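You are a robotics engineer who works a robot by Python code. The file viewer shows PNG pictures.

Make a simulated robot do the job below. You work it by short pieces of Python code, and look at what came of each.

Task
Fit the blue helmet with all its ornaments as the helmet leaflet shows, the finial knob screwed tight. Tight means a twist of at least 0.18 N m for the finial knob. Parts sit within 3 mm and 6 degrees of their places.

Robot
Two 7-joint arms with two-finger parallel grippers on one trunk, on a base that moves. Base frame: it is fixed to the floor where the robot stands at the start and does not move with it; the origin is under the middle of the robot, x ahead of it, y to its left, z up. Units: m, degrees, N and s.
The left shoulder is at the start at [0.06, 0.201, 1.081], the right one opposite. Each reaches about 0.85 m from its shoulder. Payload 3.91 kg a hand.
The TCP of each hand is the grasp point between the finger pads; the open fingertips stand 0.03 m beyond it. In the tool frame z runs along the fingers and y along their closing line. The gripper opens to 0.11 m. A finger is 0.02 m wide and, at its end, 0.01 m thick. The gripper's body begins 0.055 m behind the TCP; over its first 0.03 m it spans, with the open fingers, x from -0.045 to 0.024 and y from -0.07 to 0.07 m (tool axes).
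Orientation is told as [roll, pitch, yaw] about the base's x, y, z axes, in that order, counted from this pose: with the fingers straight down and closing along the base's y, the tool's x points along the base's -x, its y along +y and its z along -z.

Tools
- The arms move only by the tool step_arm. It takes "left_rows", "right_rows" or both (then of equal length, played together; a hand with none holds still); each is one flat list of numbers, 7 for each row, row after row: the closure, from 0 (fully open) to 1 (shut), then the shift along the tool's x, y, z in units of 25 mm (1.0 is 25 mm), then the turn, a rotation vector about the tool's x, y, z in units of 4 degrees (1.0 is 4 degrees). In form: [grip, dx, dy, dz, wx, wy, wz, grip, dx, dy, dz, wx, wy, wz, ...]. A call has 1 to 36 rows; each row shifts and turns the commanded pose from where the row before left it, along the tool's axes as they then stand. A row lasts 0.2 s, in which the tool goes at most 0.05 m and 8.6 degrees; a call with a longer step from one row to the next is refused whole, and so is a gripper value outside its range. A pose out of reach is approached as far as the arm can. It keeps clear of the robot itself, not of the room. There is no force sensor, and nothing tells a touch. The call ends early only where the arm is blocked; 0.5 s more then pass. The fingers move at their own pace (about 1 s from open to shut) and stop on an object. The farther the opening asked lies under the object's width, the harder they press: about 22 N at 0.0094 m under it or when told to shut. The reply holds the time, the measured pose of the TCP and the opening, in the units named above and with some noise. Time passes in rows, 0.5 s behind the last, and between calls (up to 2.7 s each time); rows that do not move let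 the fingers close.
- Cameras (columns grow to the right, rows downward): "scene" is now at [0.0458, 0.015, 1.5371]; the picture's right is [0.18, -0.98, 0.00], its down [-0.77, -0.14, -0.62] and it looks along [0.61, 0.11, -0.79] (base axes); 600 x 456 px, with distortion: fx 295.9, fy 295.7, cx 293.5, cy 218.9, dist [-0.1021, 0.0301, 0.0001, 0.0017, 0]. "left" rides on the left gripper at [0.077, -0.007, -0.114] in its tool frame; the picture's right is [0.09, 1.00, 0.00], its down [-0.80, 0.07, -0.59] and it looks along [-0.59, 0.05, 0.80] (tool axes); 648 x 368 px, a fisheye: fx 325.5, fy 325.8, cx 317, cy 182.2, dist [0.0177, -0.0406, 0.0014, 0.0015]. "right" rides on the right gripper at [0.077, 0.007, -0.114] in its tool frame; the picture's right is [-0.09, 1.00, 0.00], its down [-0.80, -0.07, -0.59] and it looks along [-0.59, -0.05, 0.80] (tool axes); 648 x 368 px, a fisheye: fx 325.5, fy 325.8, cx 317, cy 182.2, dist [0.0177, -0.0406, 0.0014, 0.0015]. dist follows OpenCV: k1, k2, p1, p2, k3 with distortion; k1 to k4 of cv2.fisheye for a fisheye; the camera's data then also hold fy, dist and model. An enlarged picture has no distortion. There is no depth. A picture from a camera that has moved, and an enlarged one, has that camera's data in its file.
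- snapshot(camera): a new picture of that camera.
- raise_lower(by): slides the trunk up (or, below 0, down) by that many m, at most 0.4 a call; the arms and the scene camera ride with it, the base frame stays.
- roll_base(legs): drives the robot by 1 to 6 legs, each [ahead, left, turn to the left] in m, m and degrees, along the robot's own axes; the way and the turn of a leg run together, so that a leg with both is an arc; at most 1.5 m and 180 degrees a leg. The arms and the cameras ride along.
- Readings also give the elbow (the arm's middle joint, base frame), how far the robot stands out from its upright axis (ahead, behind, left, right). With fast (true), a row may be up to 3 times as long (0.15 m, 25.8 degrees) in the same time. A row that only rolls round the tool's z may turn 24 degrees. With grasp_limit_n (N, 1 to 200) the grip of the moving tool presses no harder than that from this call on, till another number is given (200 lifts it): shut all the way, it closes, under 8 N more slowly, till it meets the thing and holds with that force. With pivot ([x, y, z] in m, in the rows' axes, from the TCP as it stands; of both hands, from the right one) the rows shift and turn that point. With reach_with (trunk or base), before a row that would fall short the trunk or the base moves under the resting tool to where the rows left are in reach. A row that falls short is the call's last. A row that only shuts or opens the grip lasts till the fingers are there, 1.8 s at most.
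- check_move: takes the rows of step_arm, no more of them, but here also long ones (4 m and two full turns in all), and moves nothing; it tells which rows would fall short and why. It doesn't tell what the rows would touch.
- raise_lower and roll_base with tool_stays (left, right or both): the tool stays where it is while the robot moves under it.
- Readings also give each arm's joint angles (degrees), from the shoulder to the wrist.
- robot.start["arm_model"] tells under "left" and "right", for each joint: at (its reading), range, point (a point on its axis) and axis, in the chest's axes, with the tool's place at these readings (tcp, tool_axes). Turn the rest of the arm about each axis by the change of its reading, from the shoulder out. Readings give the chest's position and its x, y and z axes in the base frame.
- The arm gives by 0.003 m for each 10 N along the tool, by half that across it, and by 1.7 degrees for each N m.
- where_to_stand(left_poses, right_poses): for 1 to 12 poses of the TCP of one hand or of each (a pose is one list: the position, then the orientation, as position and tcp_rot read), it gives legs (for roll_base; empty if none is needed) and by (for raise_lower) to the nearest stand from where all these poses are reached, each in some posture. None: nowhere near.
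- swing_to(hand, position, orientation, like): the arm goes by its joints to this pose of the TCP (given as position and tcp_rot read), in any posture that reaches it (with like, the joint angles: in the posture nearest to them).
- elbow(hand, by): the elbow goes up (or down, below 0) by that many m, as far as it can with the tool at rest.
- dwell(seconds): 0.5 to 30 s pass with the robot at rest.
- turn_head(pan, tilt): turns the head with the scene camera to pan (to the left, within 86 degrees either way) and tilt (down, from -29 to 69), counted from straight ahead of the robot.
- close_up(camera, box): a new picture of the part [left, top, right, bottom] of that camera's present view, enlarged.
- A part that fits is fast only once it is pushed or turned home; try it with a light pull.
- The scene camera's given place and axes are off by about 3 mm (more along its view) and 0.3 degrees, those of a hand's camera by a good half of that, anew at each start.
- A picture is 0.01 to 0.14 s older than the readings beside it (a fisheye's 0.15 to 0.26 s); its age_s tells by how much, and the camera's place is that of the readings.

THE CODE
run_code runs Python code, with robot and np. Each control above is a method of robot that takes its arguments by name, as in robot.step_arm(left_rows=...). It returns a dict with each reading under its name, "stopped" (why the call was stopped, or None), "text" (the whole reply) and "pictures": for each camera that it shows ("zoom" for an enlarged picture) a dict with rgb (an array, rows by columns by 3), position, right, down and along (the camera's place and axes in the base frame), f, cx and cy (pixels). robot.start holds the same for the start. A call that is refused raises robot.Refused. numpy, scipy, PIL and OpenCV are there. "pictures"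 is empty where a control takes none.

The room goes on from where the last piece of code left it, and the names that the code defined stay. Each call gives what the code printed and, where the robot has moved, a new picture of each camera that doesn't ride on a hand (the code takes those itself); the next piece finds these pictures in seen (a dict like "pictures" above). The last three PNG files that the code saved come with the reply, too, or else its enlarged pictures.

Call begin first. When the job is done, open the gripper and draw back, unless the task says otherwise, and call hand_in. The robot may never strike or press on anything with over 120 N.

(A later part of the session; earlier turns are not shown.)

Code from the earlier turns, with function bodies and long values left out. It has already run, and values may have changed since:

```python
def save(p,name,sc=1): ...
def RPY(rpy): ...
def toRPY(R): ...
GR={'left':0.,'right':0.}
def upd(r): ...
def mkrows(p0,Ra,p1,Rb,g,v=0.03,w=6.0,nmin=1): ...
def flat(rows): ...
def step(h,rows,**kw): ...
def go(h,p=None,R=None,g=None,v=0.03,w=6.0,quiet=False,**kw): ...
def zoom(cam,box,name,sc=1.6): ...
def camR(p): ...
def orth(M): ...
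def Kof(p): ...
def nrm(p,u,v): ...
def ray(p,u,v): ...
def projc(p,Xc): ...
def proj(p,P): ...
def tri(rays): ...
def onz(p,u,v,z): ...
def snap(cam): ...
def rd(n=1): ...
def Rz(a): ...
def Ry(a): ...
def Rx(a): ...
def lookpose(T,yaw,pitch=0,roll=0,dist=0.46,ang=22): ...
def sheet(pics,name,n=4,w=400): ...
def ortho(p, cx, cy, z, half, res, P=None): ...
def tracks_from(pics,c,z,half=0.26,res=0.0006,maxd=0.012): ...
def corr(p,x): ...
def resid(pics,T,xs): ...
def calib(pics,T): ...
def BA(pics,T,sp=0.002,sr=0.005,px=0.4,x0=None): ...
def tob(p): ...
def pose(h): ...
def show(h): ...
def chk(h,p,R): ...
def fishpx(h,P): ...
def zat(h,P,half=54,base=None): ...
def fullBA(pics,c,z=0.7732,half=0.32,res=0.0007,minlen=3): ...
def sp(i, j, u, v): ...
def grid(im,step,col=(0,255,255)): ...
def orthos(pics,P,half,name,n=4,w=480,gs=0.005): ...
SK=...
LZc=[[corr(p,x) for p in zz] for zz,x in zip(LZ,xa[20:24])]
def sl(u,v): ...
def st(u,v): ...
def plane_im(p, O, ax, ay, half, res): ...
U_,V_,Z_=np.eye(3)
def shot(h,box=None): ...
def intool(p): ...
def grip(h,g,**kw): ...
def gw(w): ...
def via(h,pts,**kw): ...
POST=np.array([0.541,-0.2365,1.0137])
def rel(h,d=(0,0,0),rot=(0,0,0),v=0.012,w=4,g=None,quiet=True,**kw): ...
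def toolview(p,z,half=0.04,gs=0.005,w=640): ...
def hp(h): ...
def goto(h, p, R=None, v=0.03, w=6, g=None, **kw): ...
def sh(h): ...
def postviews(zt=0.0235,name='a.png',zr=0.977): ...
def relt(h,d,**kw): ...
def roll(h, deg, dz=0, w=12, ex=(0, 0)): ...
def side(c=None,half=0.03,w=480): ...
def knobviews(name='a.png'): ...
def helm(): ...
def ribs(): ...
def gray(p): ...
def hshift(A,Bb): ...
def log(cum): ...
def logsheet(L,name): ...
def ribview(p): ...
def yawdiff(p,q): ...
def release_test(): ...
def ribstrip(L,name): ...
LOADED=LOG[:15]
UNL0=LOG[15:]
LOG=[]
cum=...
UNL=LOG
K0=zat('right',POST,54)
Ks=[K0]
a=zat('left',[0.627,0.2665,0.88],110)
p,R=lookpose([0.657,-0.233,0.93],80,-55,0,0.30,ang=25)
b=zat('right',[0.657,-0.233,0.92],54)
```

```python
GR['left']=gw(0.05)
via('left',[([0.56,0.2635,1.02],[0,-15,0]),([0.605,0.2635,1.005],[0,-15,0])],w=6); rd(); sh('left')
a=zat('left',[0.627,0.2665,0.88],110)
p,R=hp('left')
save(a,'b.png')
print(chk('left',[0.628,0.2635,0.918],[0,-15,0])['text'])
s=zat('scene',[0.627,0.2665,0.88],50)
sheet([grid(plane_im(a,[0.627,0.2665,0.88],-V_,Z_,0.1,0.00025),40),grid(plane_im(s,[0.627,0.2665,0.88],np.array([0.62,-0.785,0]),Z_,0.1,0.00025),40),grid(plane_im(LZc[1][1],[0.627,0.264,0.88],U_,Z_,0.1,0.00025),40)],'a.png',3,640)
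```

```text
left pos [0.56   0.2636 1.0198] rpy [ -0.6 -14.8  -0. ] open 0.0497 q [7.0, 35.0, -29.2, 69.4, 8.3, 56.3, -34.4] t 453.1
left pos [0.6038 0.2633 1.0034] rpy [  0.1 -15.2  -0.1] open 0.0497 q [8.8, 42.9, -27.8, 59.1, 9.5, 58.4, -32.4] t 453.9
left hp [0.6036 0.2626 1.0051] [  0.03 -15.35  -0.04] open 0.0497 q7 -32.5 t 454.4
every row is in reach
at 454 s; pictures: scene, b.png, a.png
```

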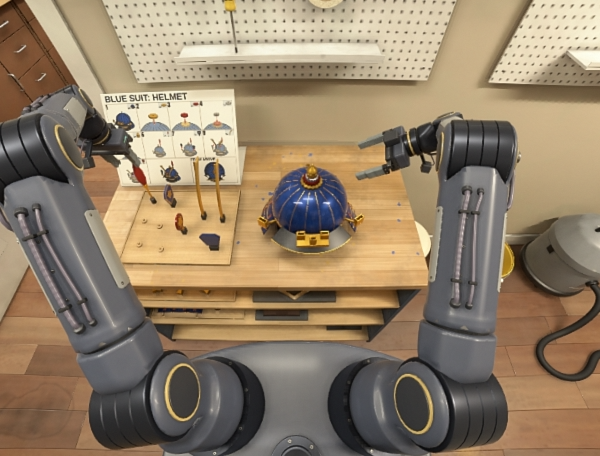

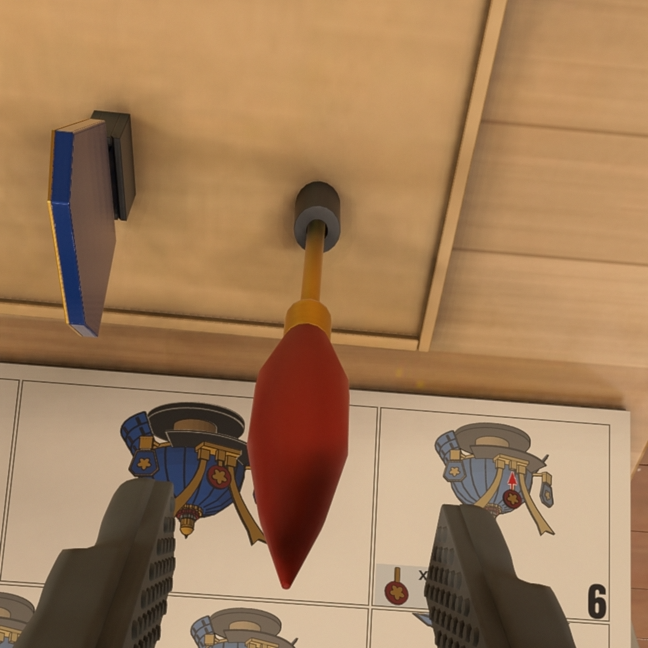

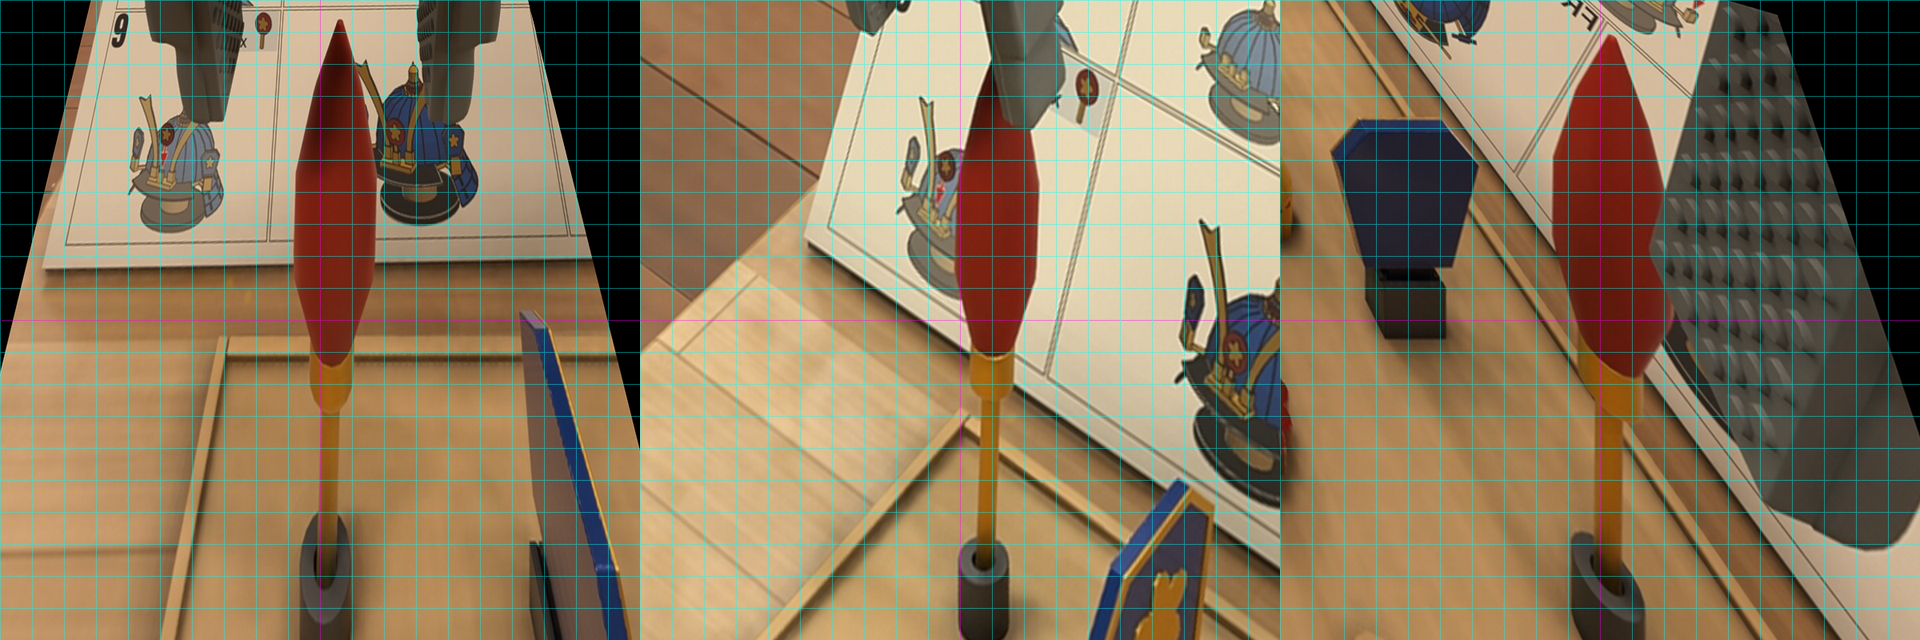

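```python
tip,e=tri([ray(a,286,587),sl(853,910)]); print(tip,e)
print(onz(a,317,226,0.803))
goto('left',[0.6215,0.2638,0.95],[0,-15,0],v=0.015); goto('left',[0.6285,0.2638,0.92],[0,-15,0],v=0.01); rd(); sh('left')
a=shot('left',[200,0,440,200]); save(a,'b.png')
sheet([grid(plane_im(a,[0.628,0.2665,0.88],-V_,Z_,0.1,0.00025),40),grid(ortho(a,0.627,0.2665,0.803,0.02,0.00005)[0],100)],'a.png',2,800)
```

```text
[0.6353 0.2606 0.965 ] [0.36, 0.36]
[0.6262 0.2648 0.803 ]
left hp [0.6288 0.2626 0.9206] [ -0.18 -14.92   0.5 ] open 0.0497 q7 -32.4 t 457.3
at 457 s; pictures: scene, b.png, a.png
```

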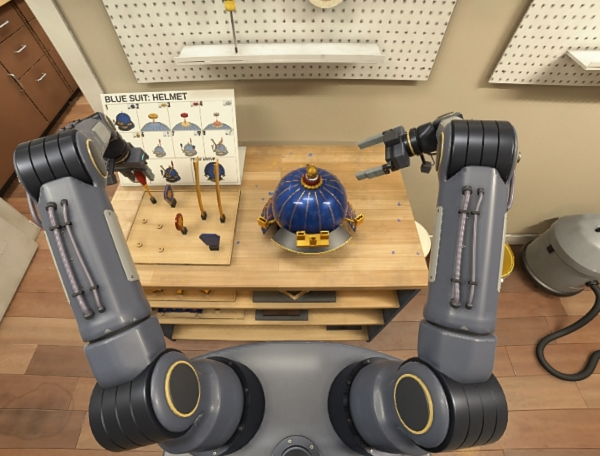

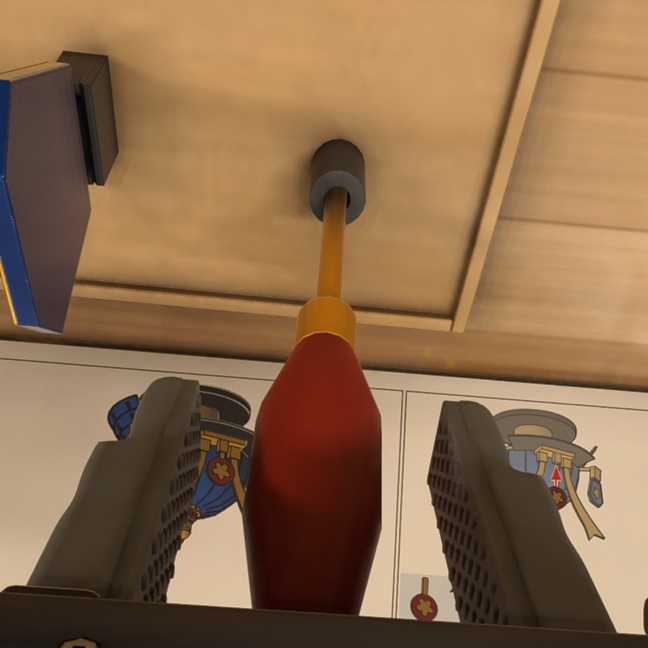

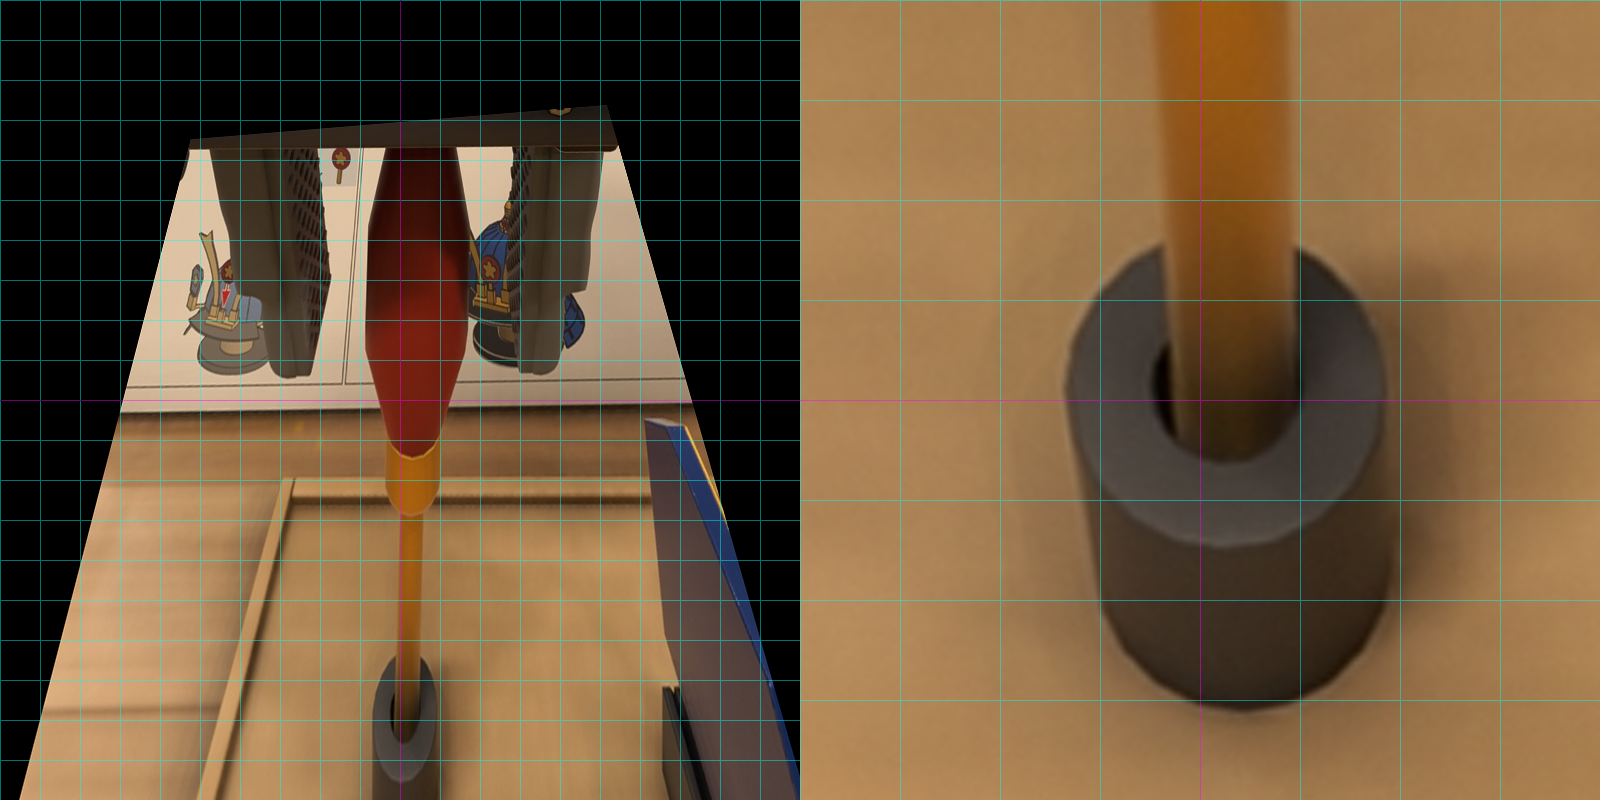

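```python
rel('left',[0.001,0.002,-0.002]); grip('left',1.0); rd(); sh('left')
a0=shot('left',[200,0,440,200])
rel('left',[0.001,0,0.024],v=0.004); rd(); sh('left')
a1=shot('left',[200,0,440,200])
sheet([a0,a1],'a.png',2,648)
```

```text
left hp [0.6288 0.2642 0.9168] [ -0.24 -14.74   0.39] open 0.0251 q7 -32.5 t 459.6
left hp [0.6314 0.265  0.9424] [ -0.16 -14.68   0.32] open 0.0251 q7 -31.7 t 461.8
at 462 s; pictures: scene, a.png
```

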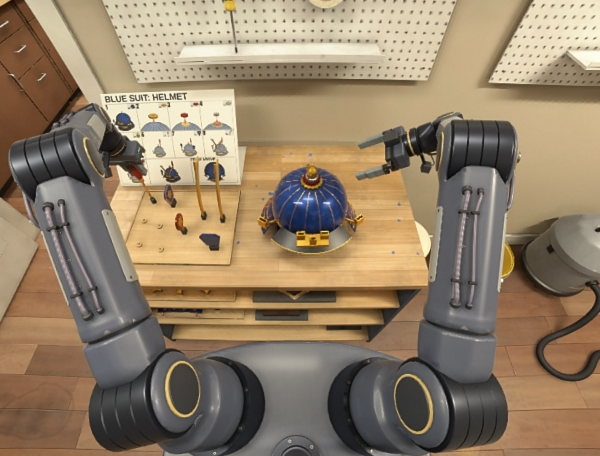

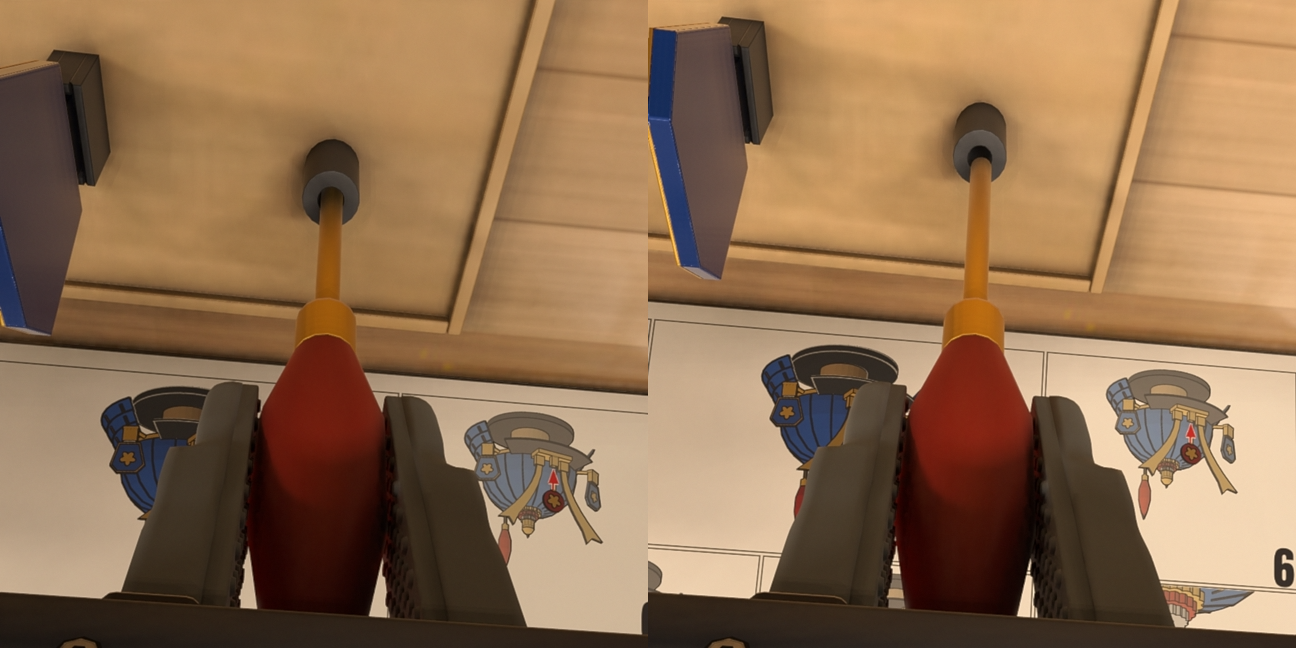

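```python
Rp=[0,-15,0]
ok=via('left',[([0.60,0.265,1.02],Rp),([0.50,0.24,1.12],Rp),([0.50,0.03,1.12],Rp),([0.64,-0.10,1.11],Rp),([0.662,-0.17,1.10],Rp),([0.662,-0.232,1.075],Rp)],v=0.025)
rd(); sh('left')
PS=np.array([0.657,-0.233,0.9205])
def plumeviews(name='a.png'):
    a=zat('left',PS,54); b=zat('right',PS+[0,0,0.01],54); b2=zat('right',PS+[0,0,0.05],100)
    sheet([grid(plane_im(a,PS,-V_,Z_,0.032,0.0001),50),grid(plane_im(b,PS,U_,Z_,0.032,0.0001),50),grid(plane_im(b2,PS+[0,0,0.05],U_,Z_,0.08,0.00025),40)],name,3,640)
    return a,b
a,b=plumeviews()
```

```text
left pos [0.5986 0.2661 1.0203] rpy [  0.2 -14.8  -0.3] open 0.0251 q [8.9, 41.3, -26.9, 58.5, 7.7, 60.5, -31.7] t 463.7
left pos [0.5002 0.2403 1.1195] rpy [ -0.2 -15.1   0.1] open 0.0251 q [-3.2, 19.0, -32.3, 76.6, -0.5, 64.6, -28.5] t 465.4
left pos [0.5001 0.0285 1.1202] rpy [ -0.2 -15.1   0.1] open 0.0251 q [-32.3, 17.4, -30.2, 91.7, -13.5, 59.5, 6.9] t 467.7
left pos [ 0.6408 -0.0996  1.1084] rpy [  0.4 -15.   -0.1] open 0.0251 q [-29.0, 48.2, -23.9, 53.4, -5.6, 70.5, 12.7] t 470.5
left pos [ 0.6609 -0.1702  1.1007] rpy [ -0.1 -14.8  -0. ] open 0.0251 q [-30.9, 58.7, -22.5, 38.9, -4.5, 76.5, 18.0] t 471.6
left pos [ 0.6655 -0.2326  1.0743] rpy [ -0.1 -15.1  -0.1] open 0.0251 q [-33.4, 66.5, -21.9, 31.7, -4.3, 77.3, 23.2] t 472.7
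left hp [ 0.6638 -0.2324  1.0745] [  0.   -15.24  -0.09] open 0.0251 q7 23.2 t 473.2
at 473 s; pictures: scene, a.png
```

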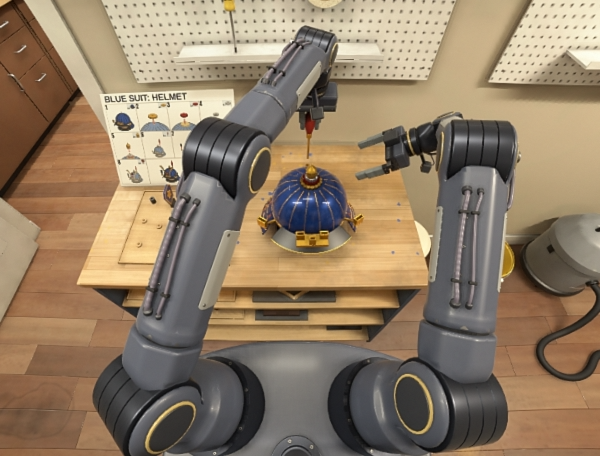

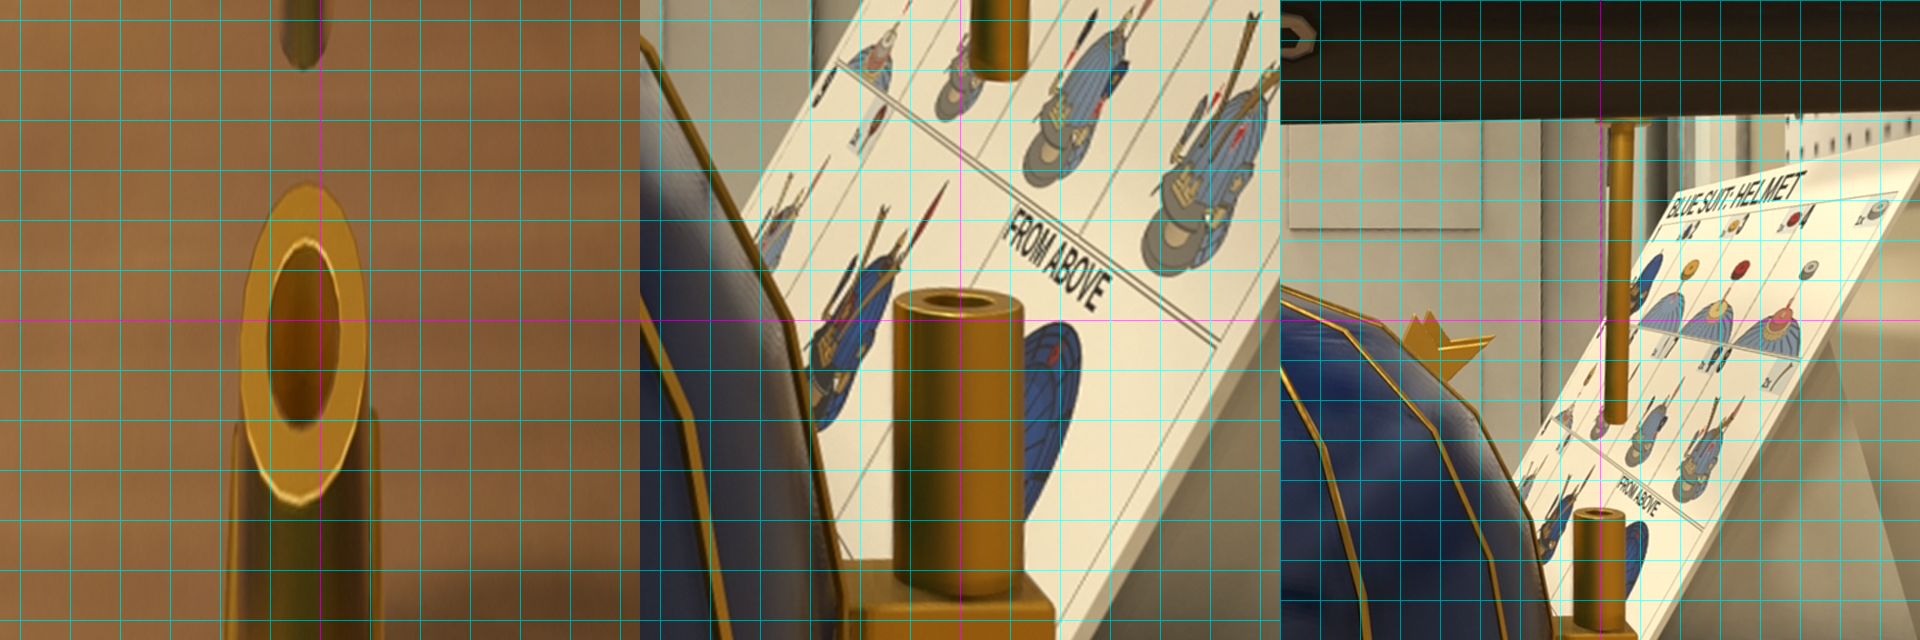

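```python
rel('left',[-0.0067,0,-0.019],rot=[0,-1.2,0],v=0.005); rd(); sh('left')
def plumeviews(name='a.png'):
    a=zat('left',PS,54); b=zat('right',PS+[0,0,0.01],54); b2=zat('right',PS+[0,0,0.05],100)
    sheet([grid(plane_im(a,PS,-V_,Z_,0.032,0.0001),50),grid(plane_im(b,PS,U_,Z_,0.016,0.00005),100),grid(plane_im(b2,PS+[0,0,0.02],U_,Z_,0.08,0.00025),40)],name,3,640)
    return a,b
a,b=plumeviews()
```

```text
left hp [ 0.6565 -0.2324  1.0579] [  0.15 -16.43  -0.01] open 0.0251 q7 24.4 t 475.0
at 475 s; pictures: scene, a.png
```

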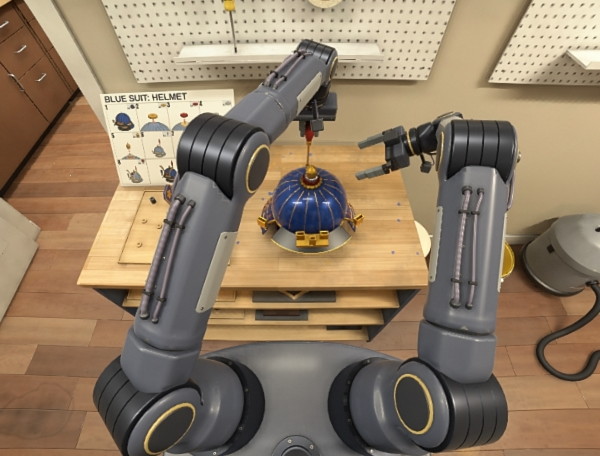

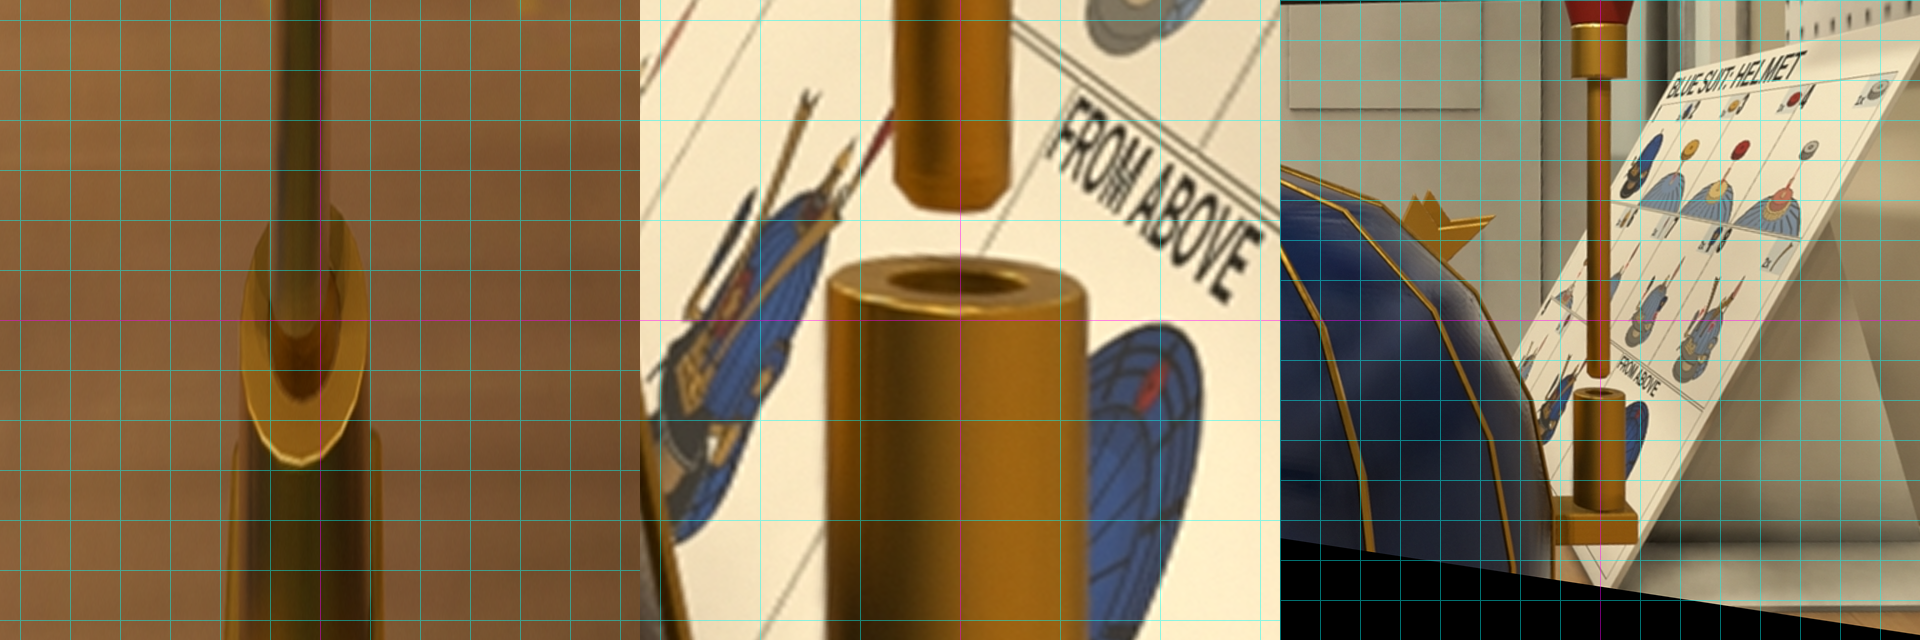

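```python
rel('left',[0.0003,-0.0005,-0.001]); rel('left',[0,0,-0.013],v=0.002); rd(); sh('left')
a,b=plumeviews()
```

```text
left hp [ 0.6565 -0.2335  1.0416] [  0.15 -16.53   0.01] open 0.0251 q7 24.7 t 477.8
at 478 s; pictures: scene, a.png
```

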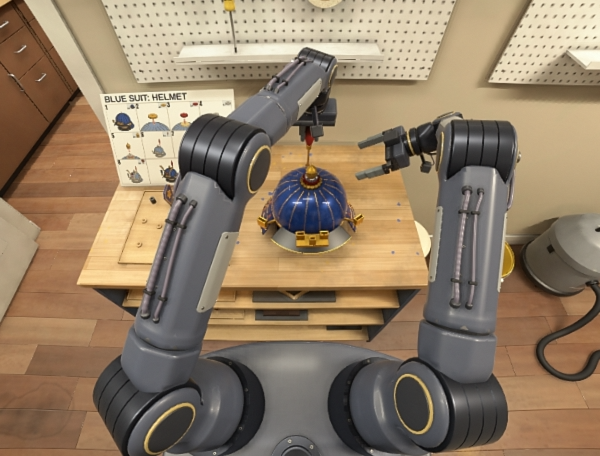

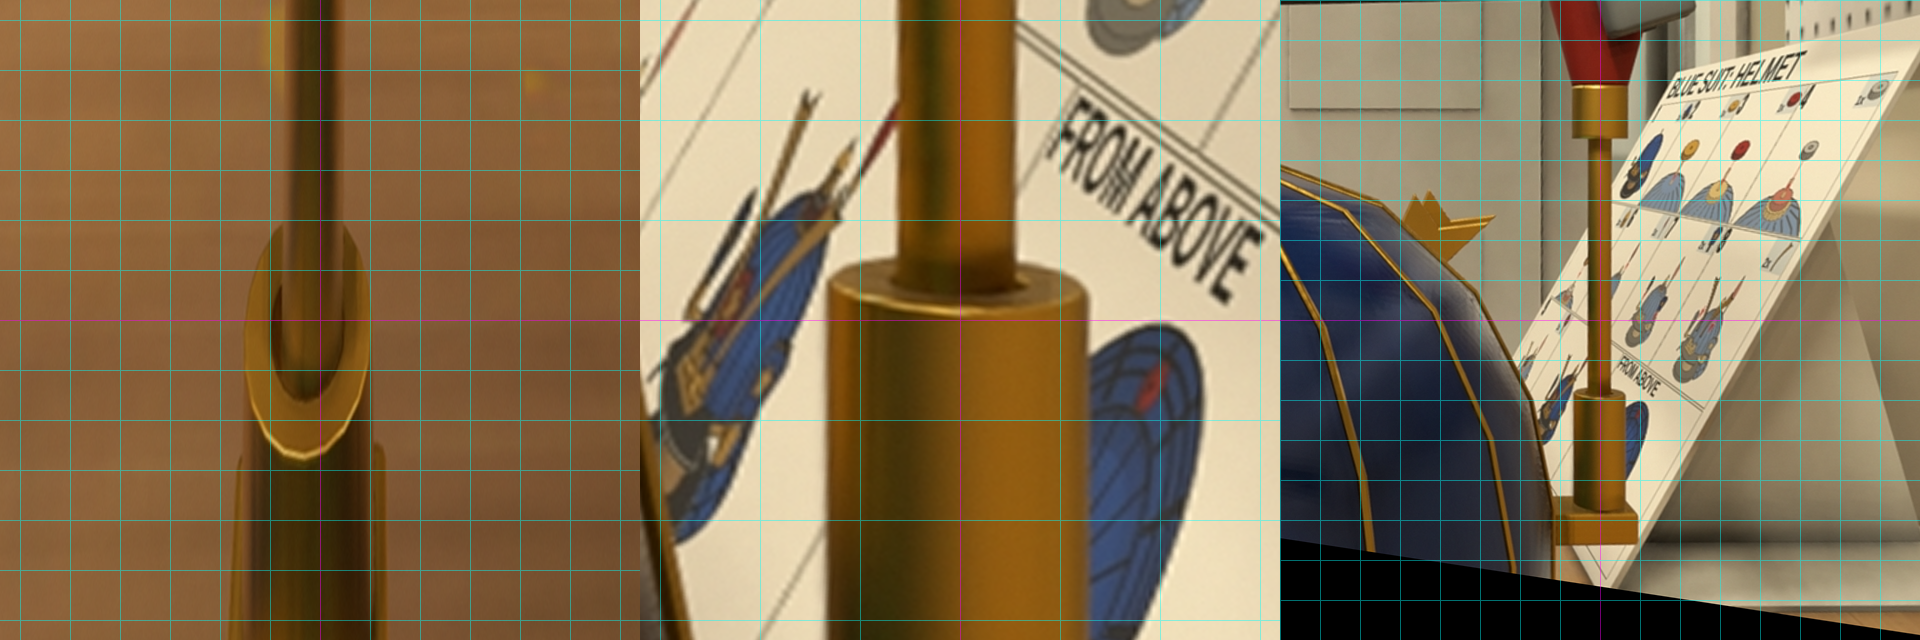

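```python
def pv():
    b2=zat('right',PS+[0,0,0.04],80)
    return grid(plane_im(b2,PS+[0,0,0.04],U_,Z_,(0.05,0.05),0.000125),40)[:,260:540]
ims=[pv()]
rel('left',[0,0.0003,-0.011],v=0.002); rd(); ims.append(pv())
for i in range(5):
    rel('left',[0,0,-0.002],v=0.002); rd(); ims.append(pv()); sh('left')
sheet(ims,'a.png',7,280)
```

```text
left hp [ 0.6569 -0.232   1.028 ] [  0.02 -16.46   0.03] open 0.0251 q7 24.9 t 481.0
left hp [ 0.6575 -0.2326  1.0278] [  0.19 -16.4    0.02] open 0.0251 q7 24.9 t 481.9
left hp [ 0.6579 -0.2331  1.025 ] [ -0.01 -16.34  -0.07] open 0.0251 q7 24.9 t 482.9
left hp [ 0.6579 -0.2332  1.025 ] [  0.08 -16.36  -0.08] open 0.0251 q7 24.9 t 483.6
left hp [ 0.6577 -0.2329  1.025 ] [ -0.04 -16.43  -0.07] open 0.0251 q7 24.9 t 484.5
at 485 s; pictures: scene, a.png
```

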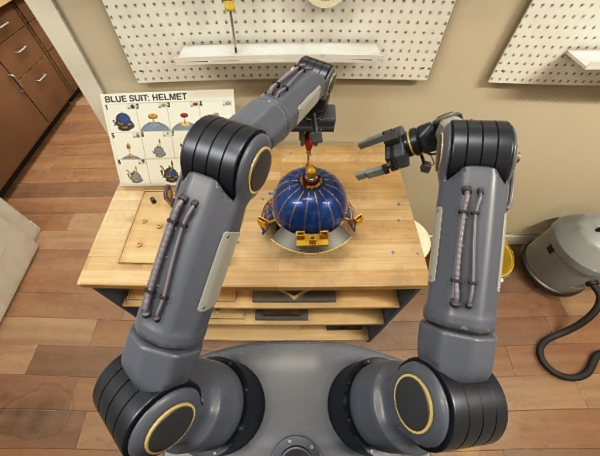

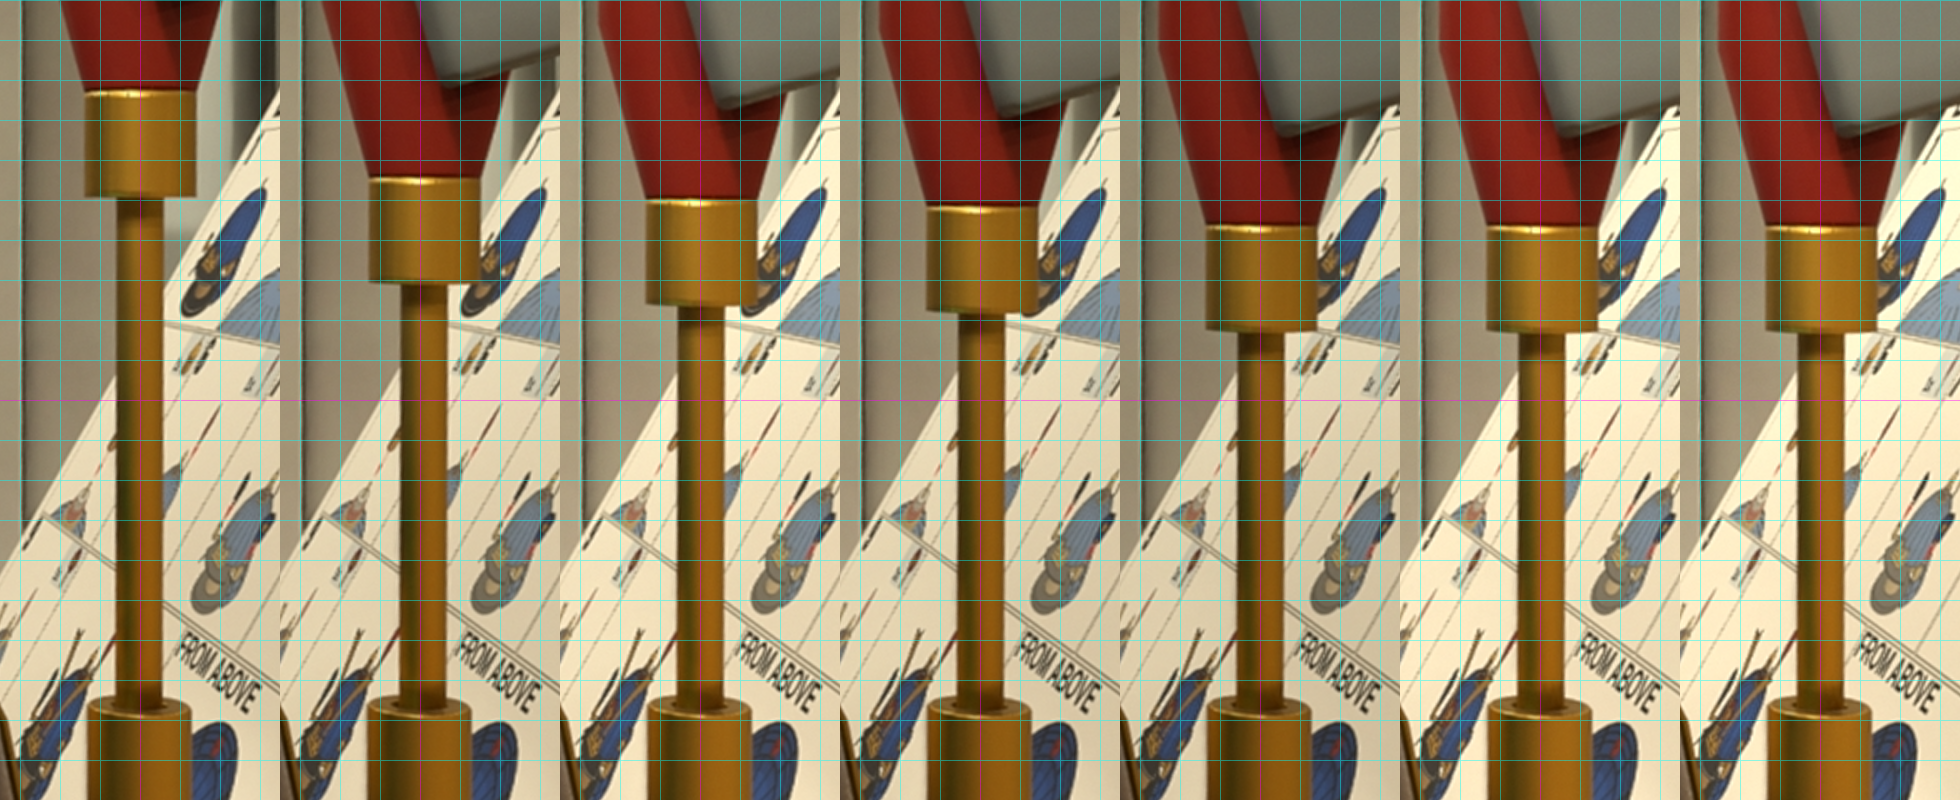

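```python
ims=[pv()]
for d in (0.003,0.001,0.001,0.001):
    rel('left',[0,0,d],v=0.002); rd(); ims.append(pv()); sh('left')
rel('left',[0,0,-0.006],v=0.002); rd(); ims.append(pv()); sh('left')
sheet(ims,'a.png',7,280)
```

```text
left hp [ 0.6564 -0.2337  1.0253] [  0.16 -16.61  -0.  ] open 0.0251 q7 25.1 t 485.8
left hp [ 0.6563 -0.2338  1.0253] [  0.19 -16.63  -0.02] open 0.0251 q7 25.1 t 486.6
left hp [ 0.6576 -0.2328  1.0254] [ -0.03 -16.55  -0.  ] open 0.0251 q7 24.9 t 487.4
left hp [ 0.657  -0.2334  1.026 ] [  0.21 -16.42   0.  ] open 0.0251 q7 24.9 t 488.3
left hp [ 0.6576 -0.2325  1.0254] [  0.11 -16.61  -0.13] open 0.0251 q7 24.9 t 489.6
at 490 s; pictures: scene, a.png
```

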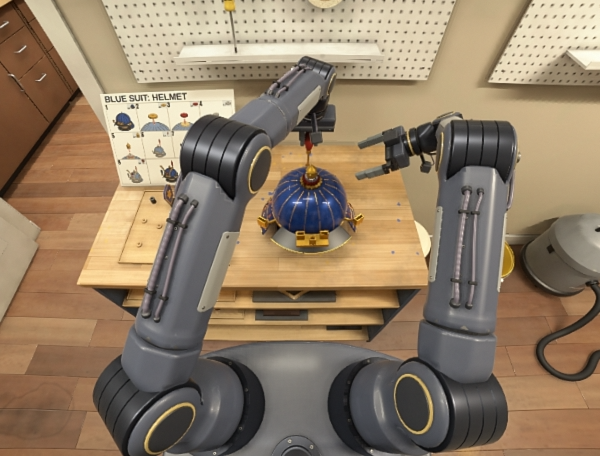

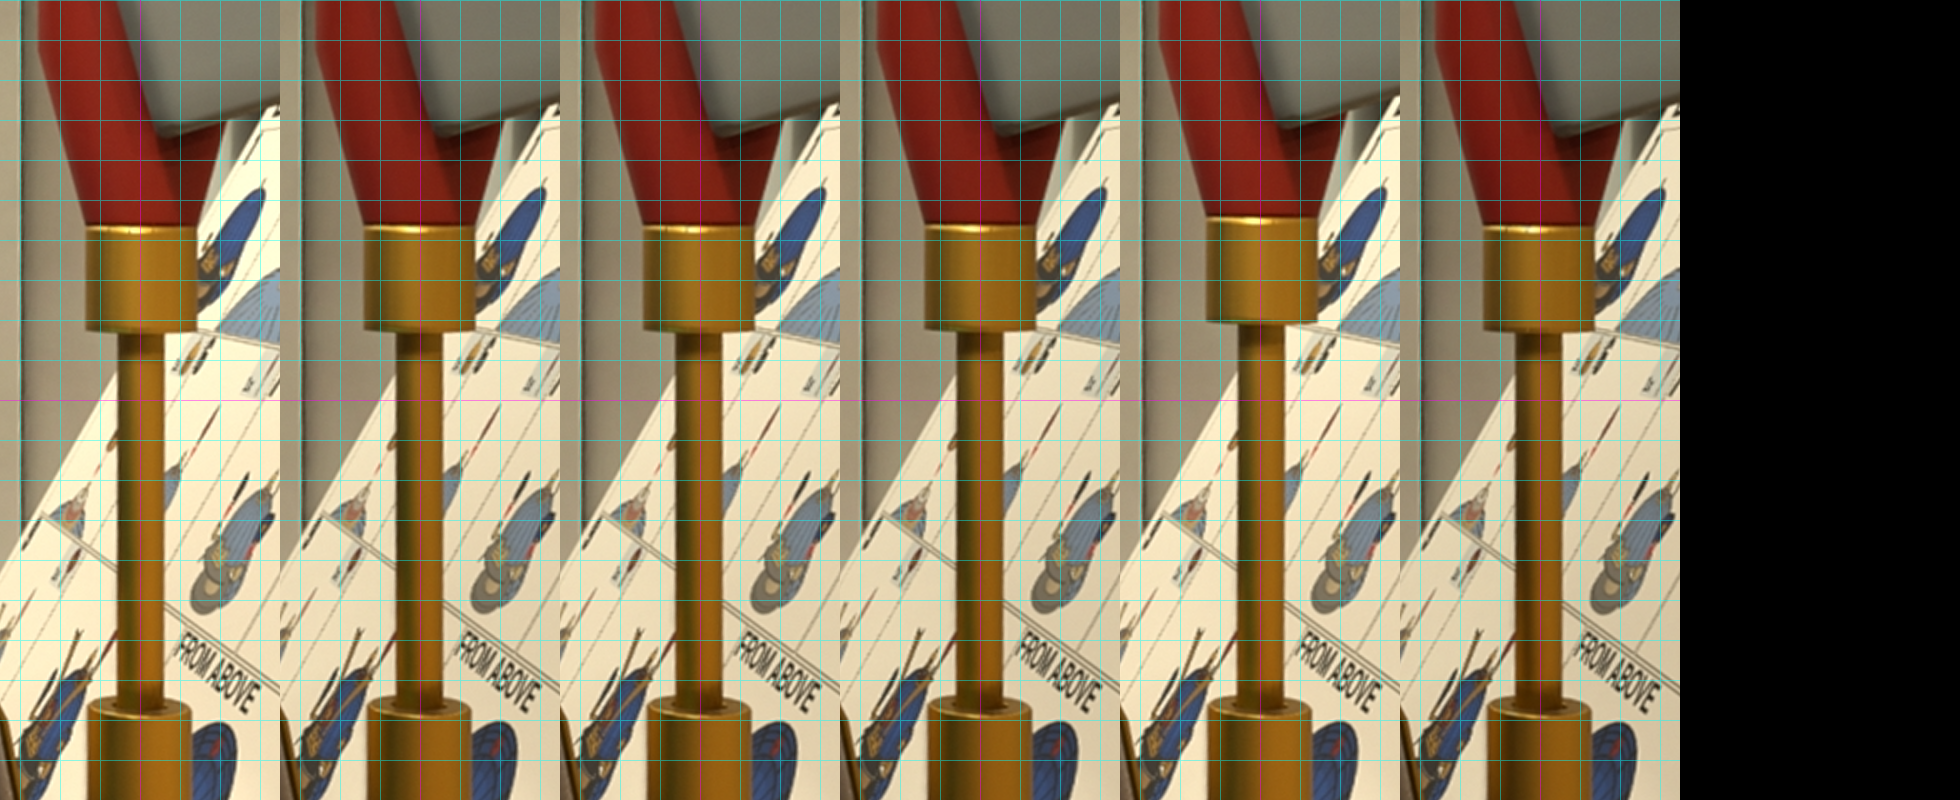

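```python
ims=[pv()]
rel('left',[0,0,-0.002],v=0.001); rd(); ims.append(pv()); sh('left')
rel('left',[0,0,0.006],v=0.002); grip('left',gw(0.055)); rd(); ims.append(pv())
rel('left',[-0.045,0,0.055],v=0.012); rel('left',[-0.06,0.03,0.05],v=0.02); rd(); ims.append(pv()); sh('left')
sheet(ims,'a.png',7,280)
```

```text
left hp [ 0.6576 -0.2326  1.0253] [  0.14 -16.67  -0.14] open 0.0251 q7 24.9 t 490.8
left hp [ 0.5523 -0.2026  1.1298] [  0.19 -16.34  -0.03] open 0.055 q7 28.5 t 496.9
at 497 s; pictures: scene, a.png
```

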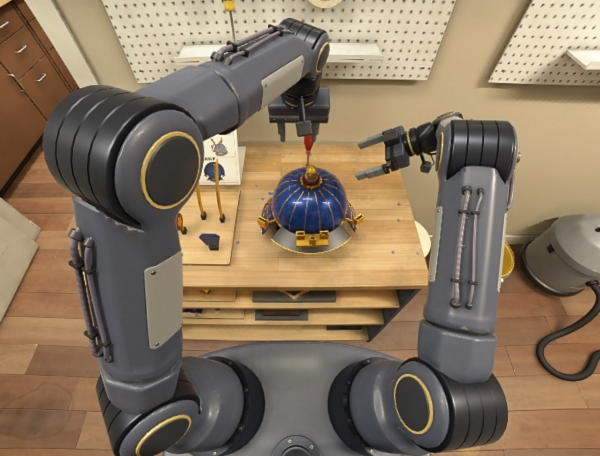

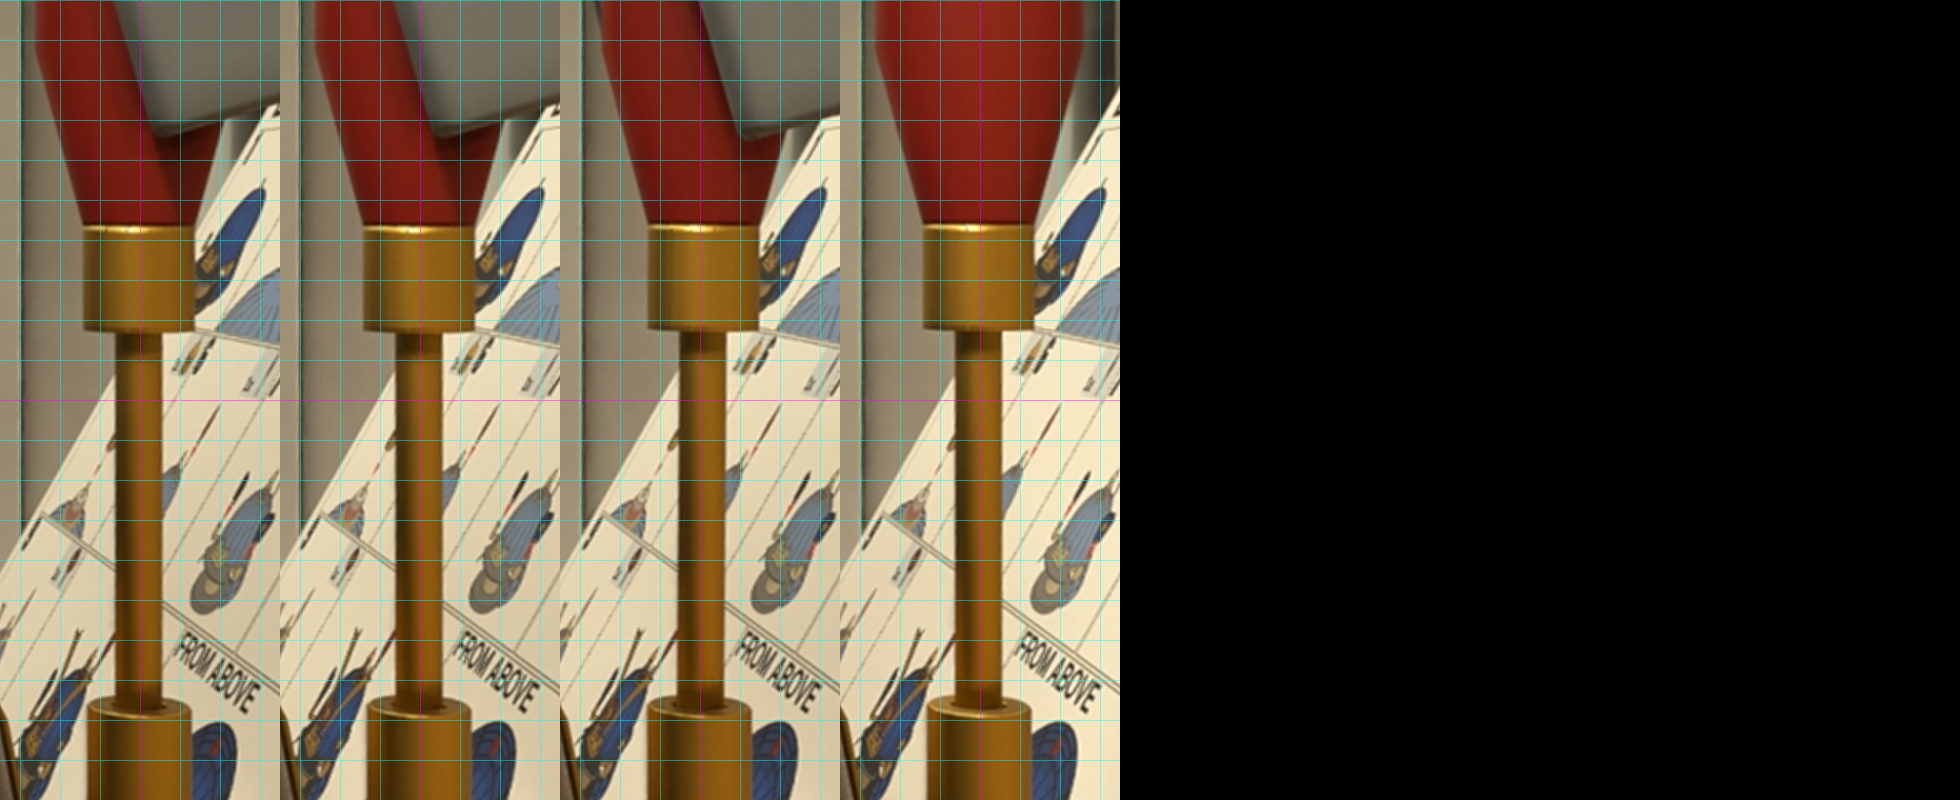

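```python
for k in ('hornL','hornR','crest','sideR','sideL'): SK[k]=SK[k]+np.array([0.0003,0.0002,-0.0012])
GR['left']=gw(0.03)
via('left',[([0.50,-0.05,1.12],[0,0,0]),([0.60,0.189,1.06],[0,0,0]),([0.618,0.189,0.93],[0,0,0])],w=6); rd(); sh('left')
a=zat('left',[0.618,0.189,0.83],90)
p,R=lookpose(SK['sideR']+[0,0,0.01],36.85,-52,0,0.29,ang=25); print(p)
via('right',[([0.56,-0.50,1.03],[0,-55,70]),([0.42,-0.52,1.02],R),(p,R)]); rd()
b=zat('right',SK['sideR'],54)
def dirv(a): return np.array([np.cos(np.radians(a)),np.sin(np.radians(a)),0])
sheet([grid(ortho(a,0.618,0.189,0.8655,0.04,0.000125)[0],40),grid(ortho(a,0.618,0.189,0.803,0.04,0.000125)[0],40),grid(plane_im(b,SK['sideR'],dirv(36.85-90),Z_,0.04,0.000125),40)],'a.png',3,640)
```

```text
left pos [ 0.4999 -0.0485  1.1203] rpy [-0.2 -0.1 -0.1] open 0.0302 q [-34.9, 29.7, -27.5, 78.5, -6.4, 78.1, 11.5] t 498.6
left pos [0.5991 0.1865 1.0598] rpy [-0.1 -0.1 -0.1] open 0.0302 q [1.0, 45.9, -26.1, 46.6, -0.4, 83.7, -18.9] t 501.5
left pos [0.6186 0.1899 0.9298] rpy [ 0.2  0.  -0. ] open 0.0302 q [4.9, 56.9, -26.7, 49.8, 3.2, 69.4, -20.0] t 503.0
left hp [0.6195 0.1913 0.929 ] [ 0.24  0.1  -0.16] open 0.0302 q7 -20.0 t 503.5
[ 0.3727 -0.4524  0.9645]
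right pos [ 0.5595 -0.5007  1.0299] rpy [  0.2 -55.3  70.1] open 0.1101 q [1.2, 43.6, -44.7, 75.7, 65.4, 87.0, -126.5] t 504.9
right pos [ 0.4202 -0.5204  1.0192] rpy [ -0.6 -52.1  36.9] open 0.1101 q [-14.1, 15.2, -60.0, 121.4, 71.0, 53.8, -133.9] t 506.5
right pos [ 0.371  -0.4516  0.9658] rpy [  0.  -51.6  36.6] open 0.1101 q [-11.8, 18.0, -54.2, 138.5, 89.3, 48.7, -157.2] t 507.7
at 508 s; pictures: scene, a.png
```

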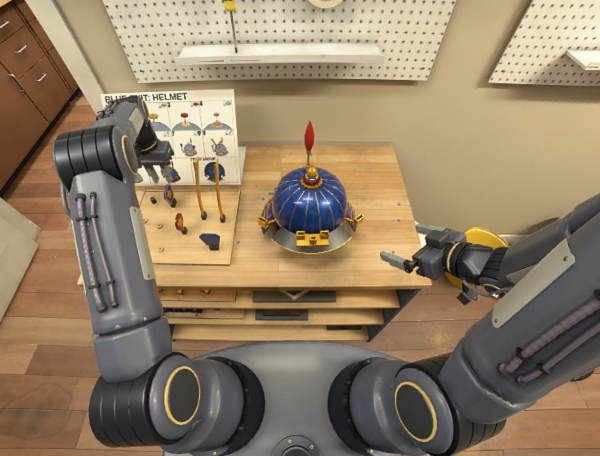

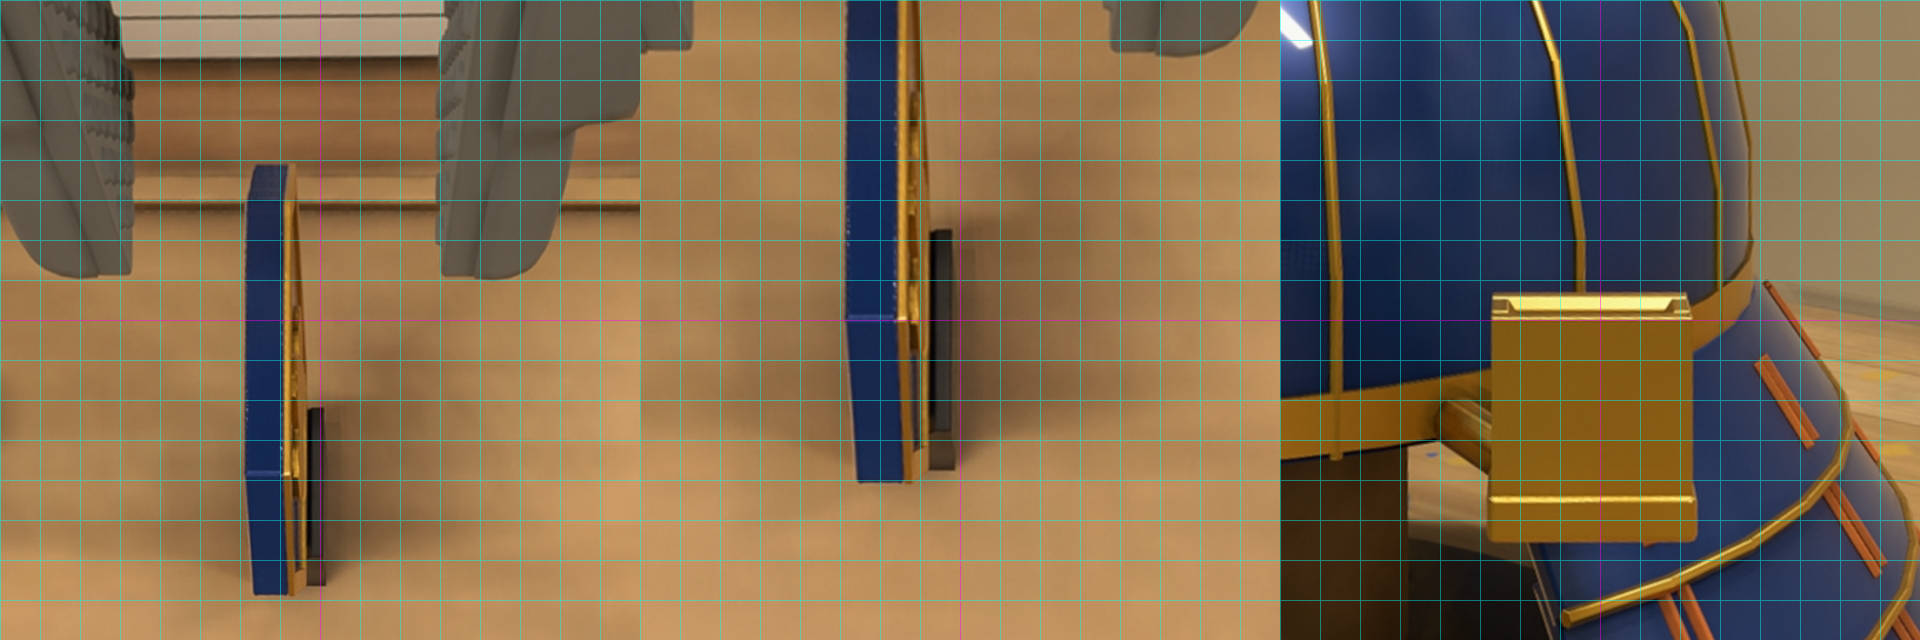

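```python
rel('left',[-0.003,0.0041,-0.02]); rel('left',[0,0,-0.05],v=0.01); rd(); sh('left')
a=shot('left',[230,40,410,200])
sheet([toolview(a,a['hp'][2]-0.8655),toolview(a,a['hp'][2]-0.803)],'a.png',2,640)
```

```text
left hp [0.6148 0.1935 0.8608] [ 0.29  0.07 -0.  ] open 0.0302 q7 -20.7 t 510.9
at 511 s; pictures: scene, a.png
```

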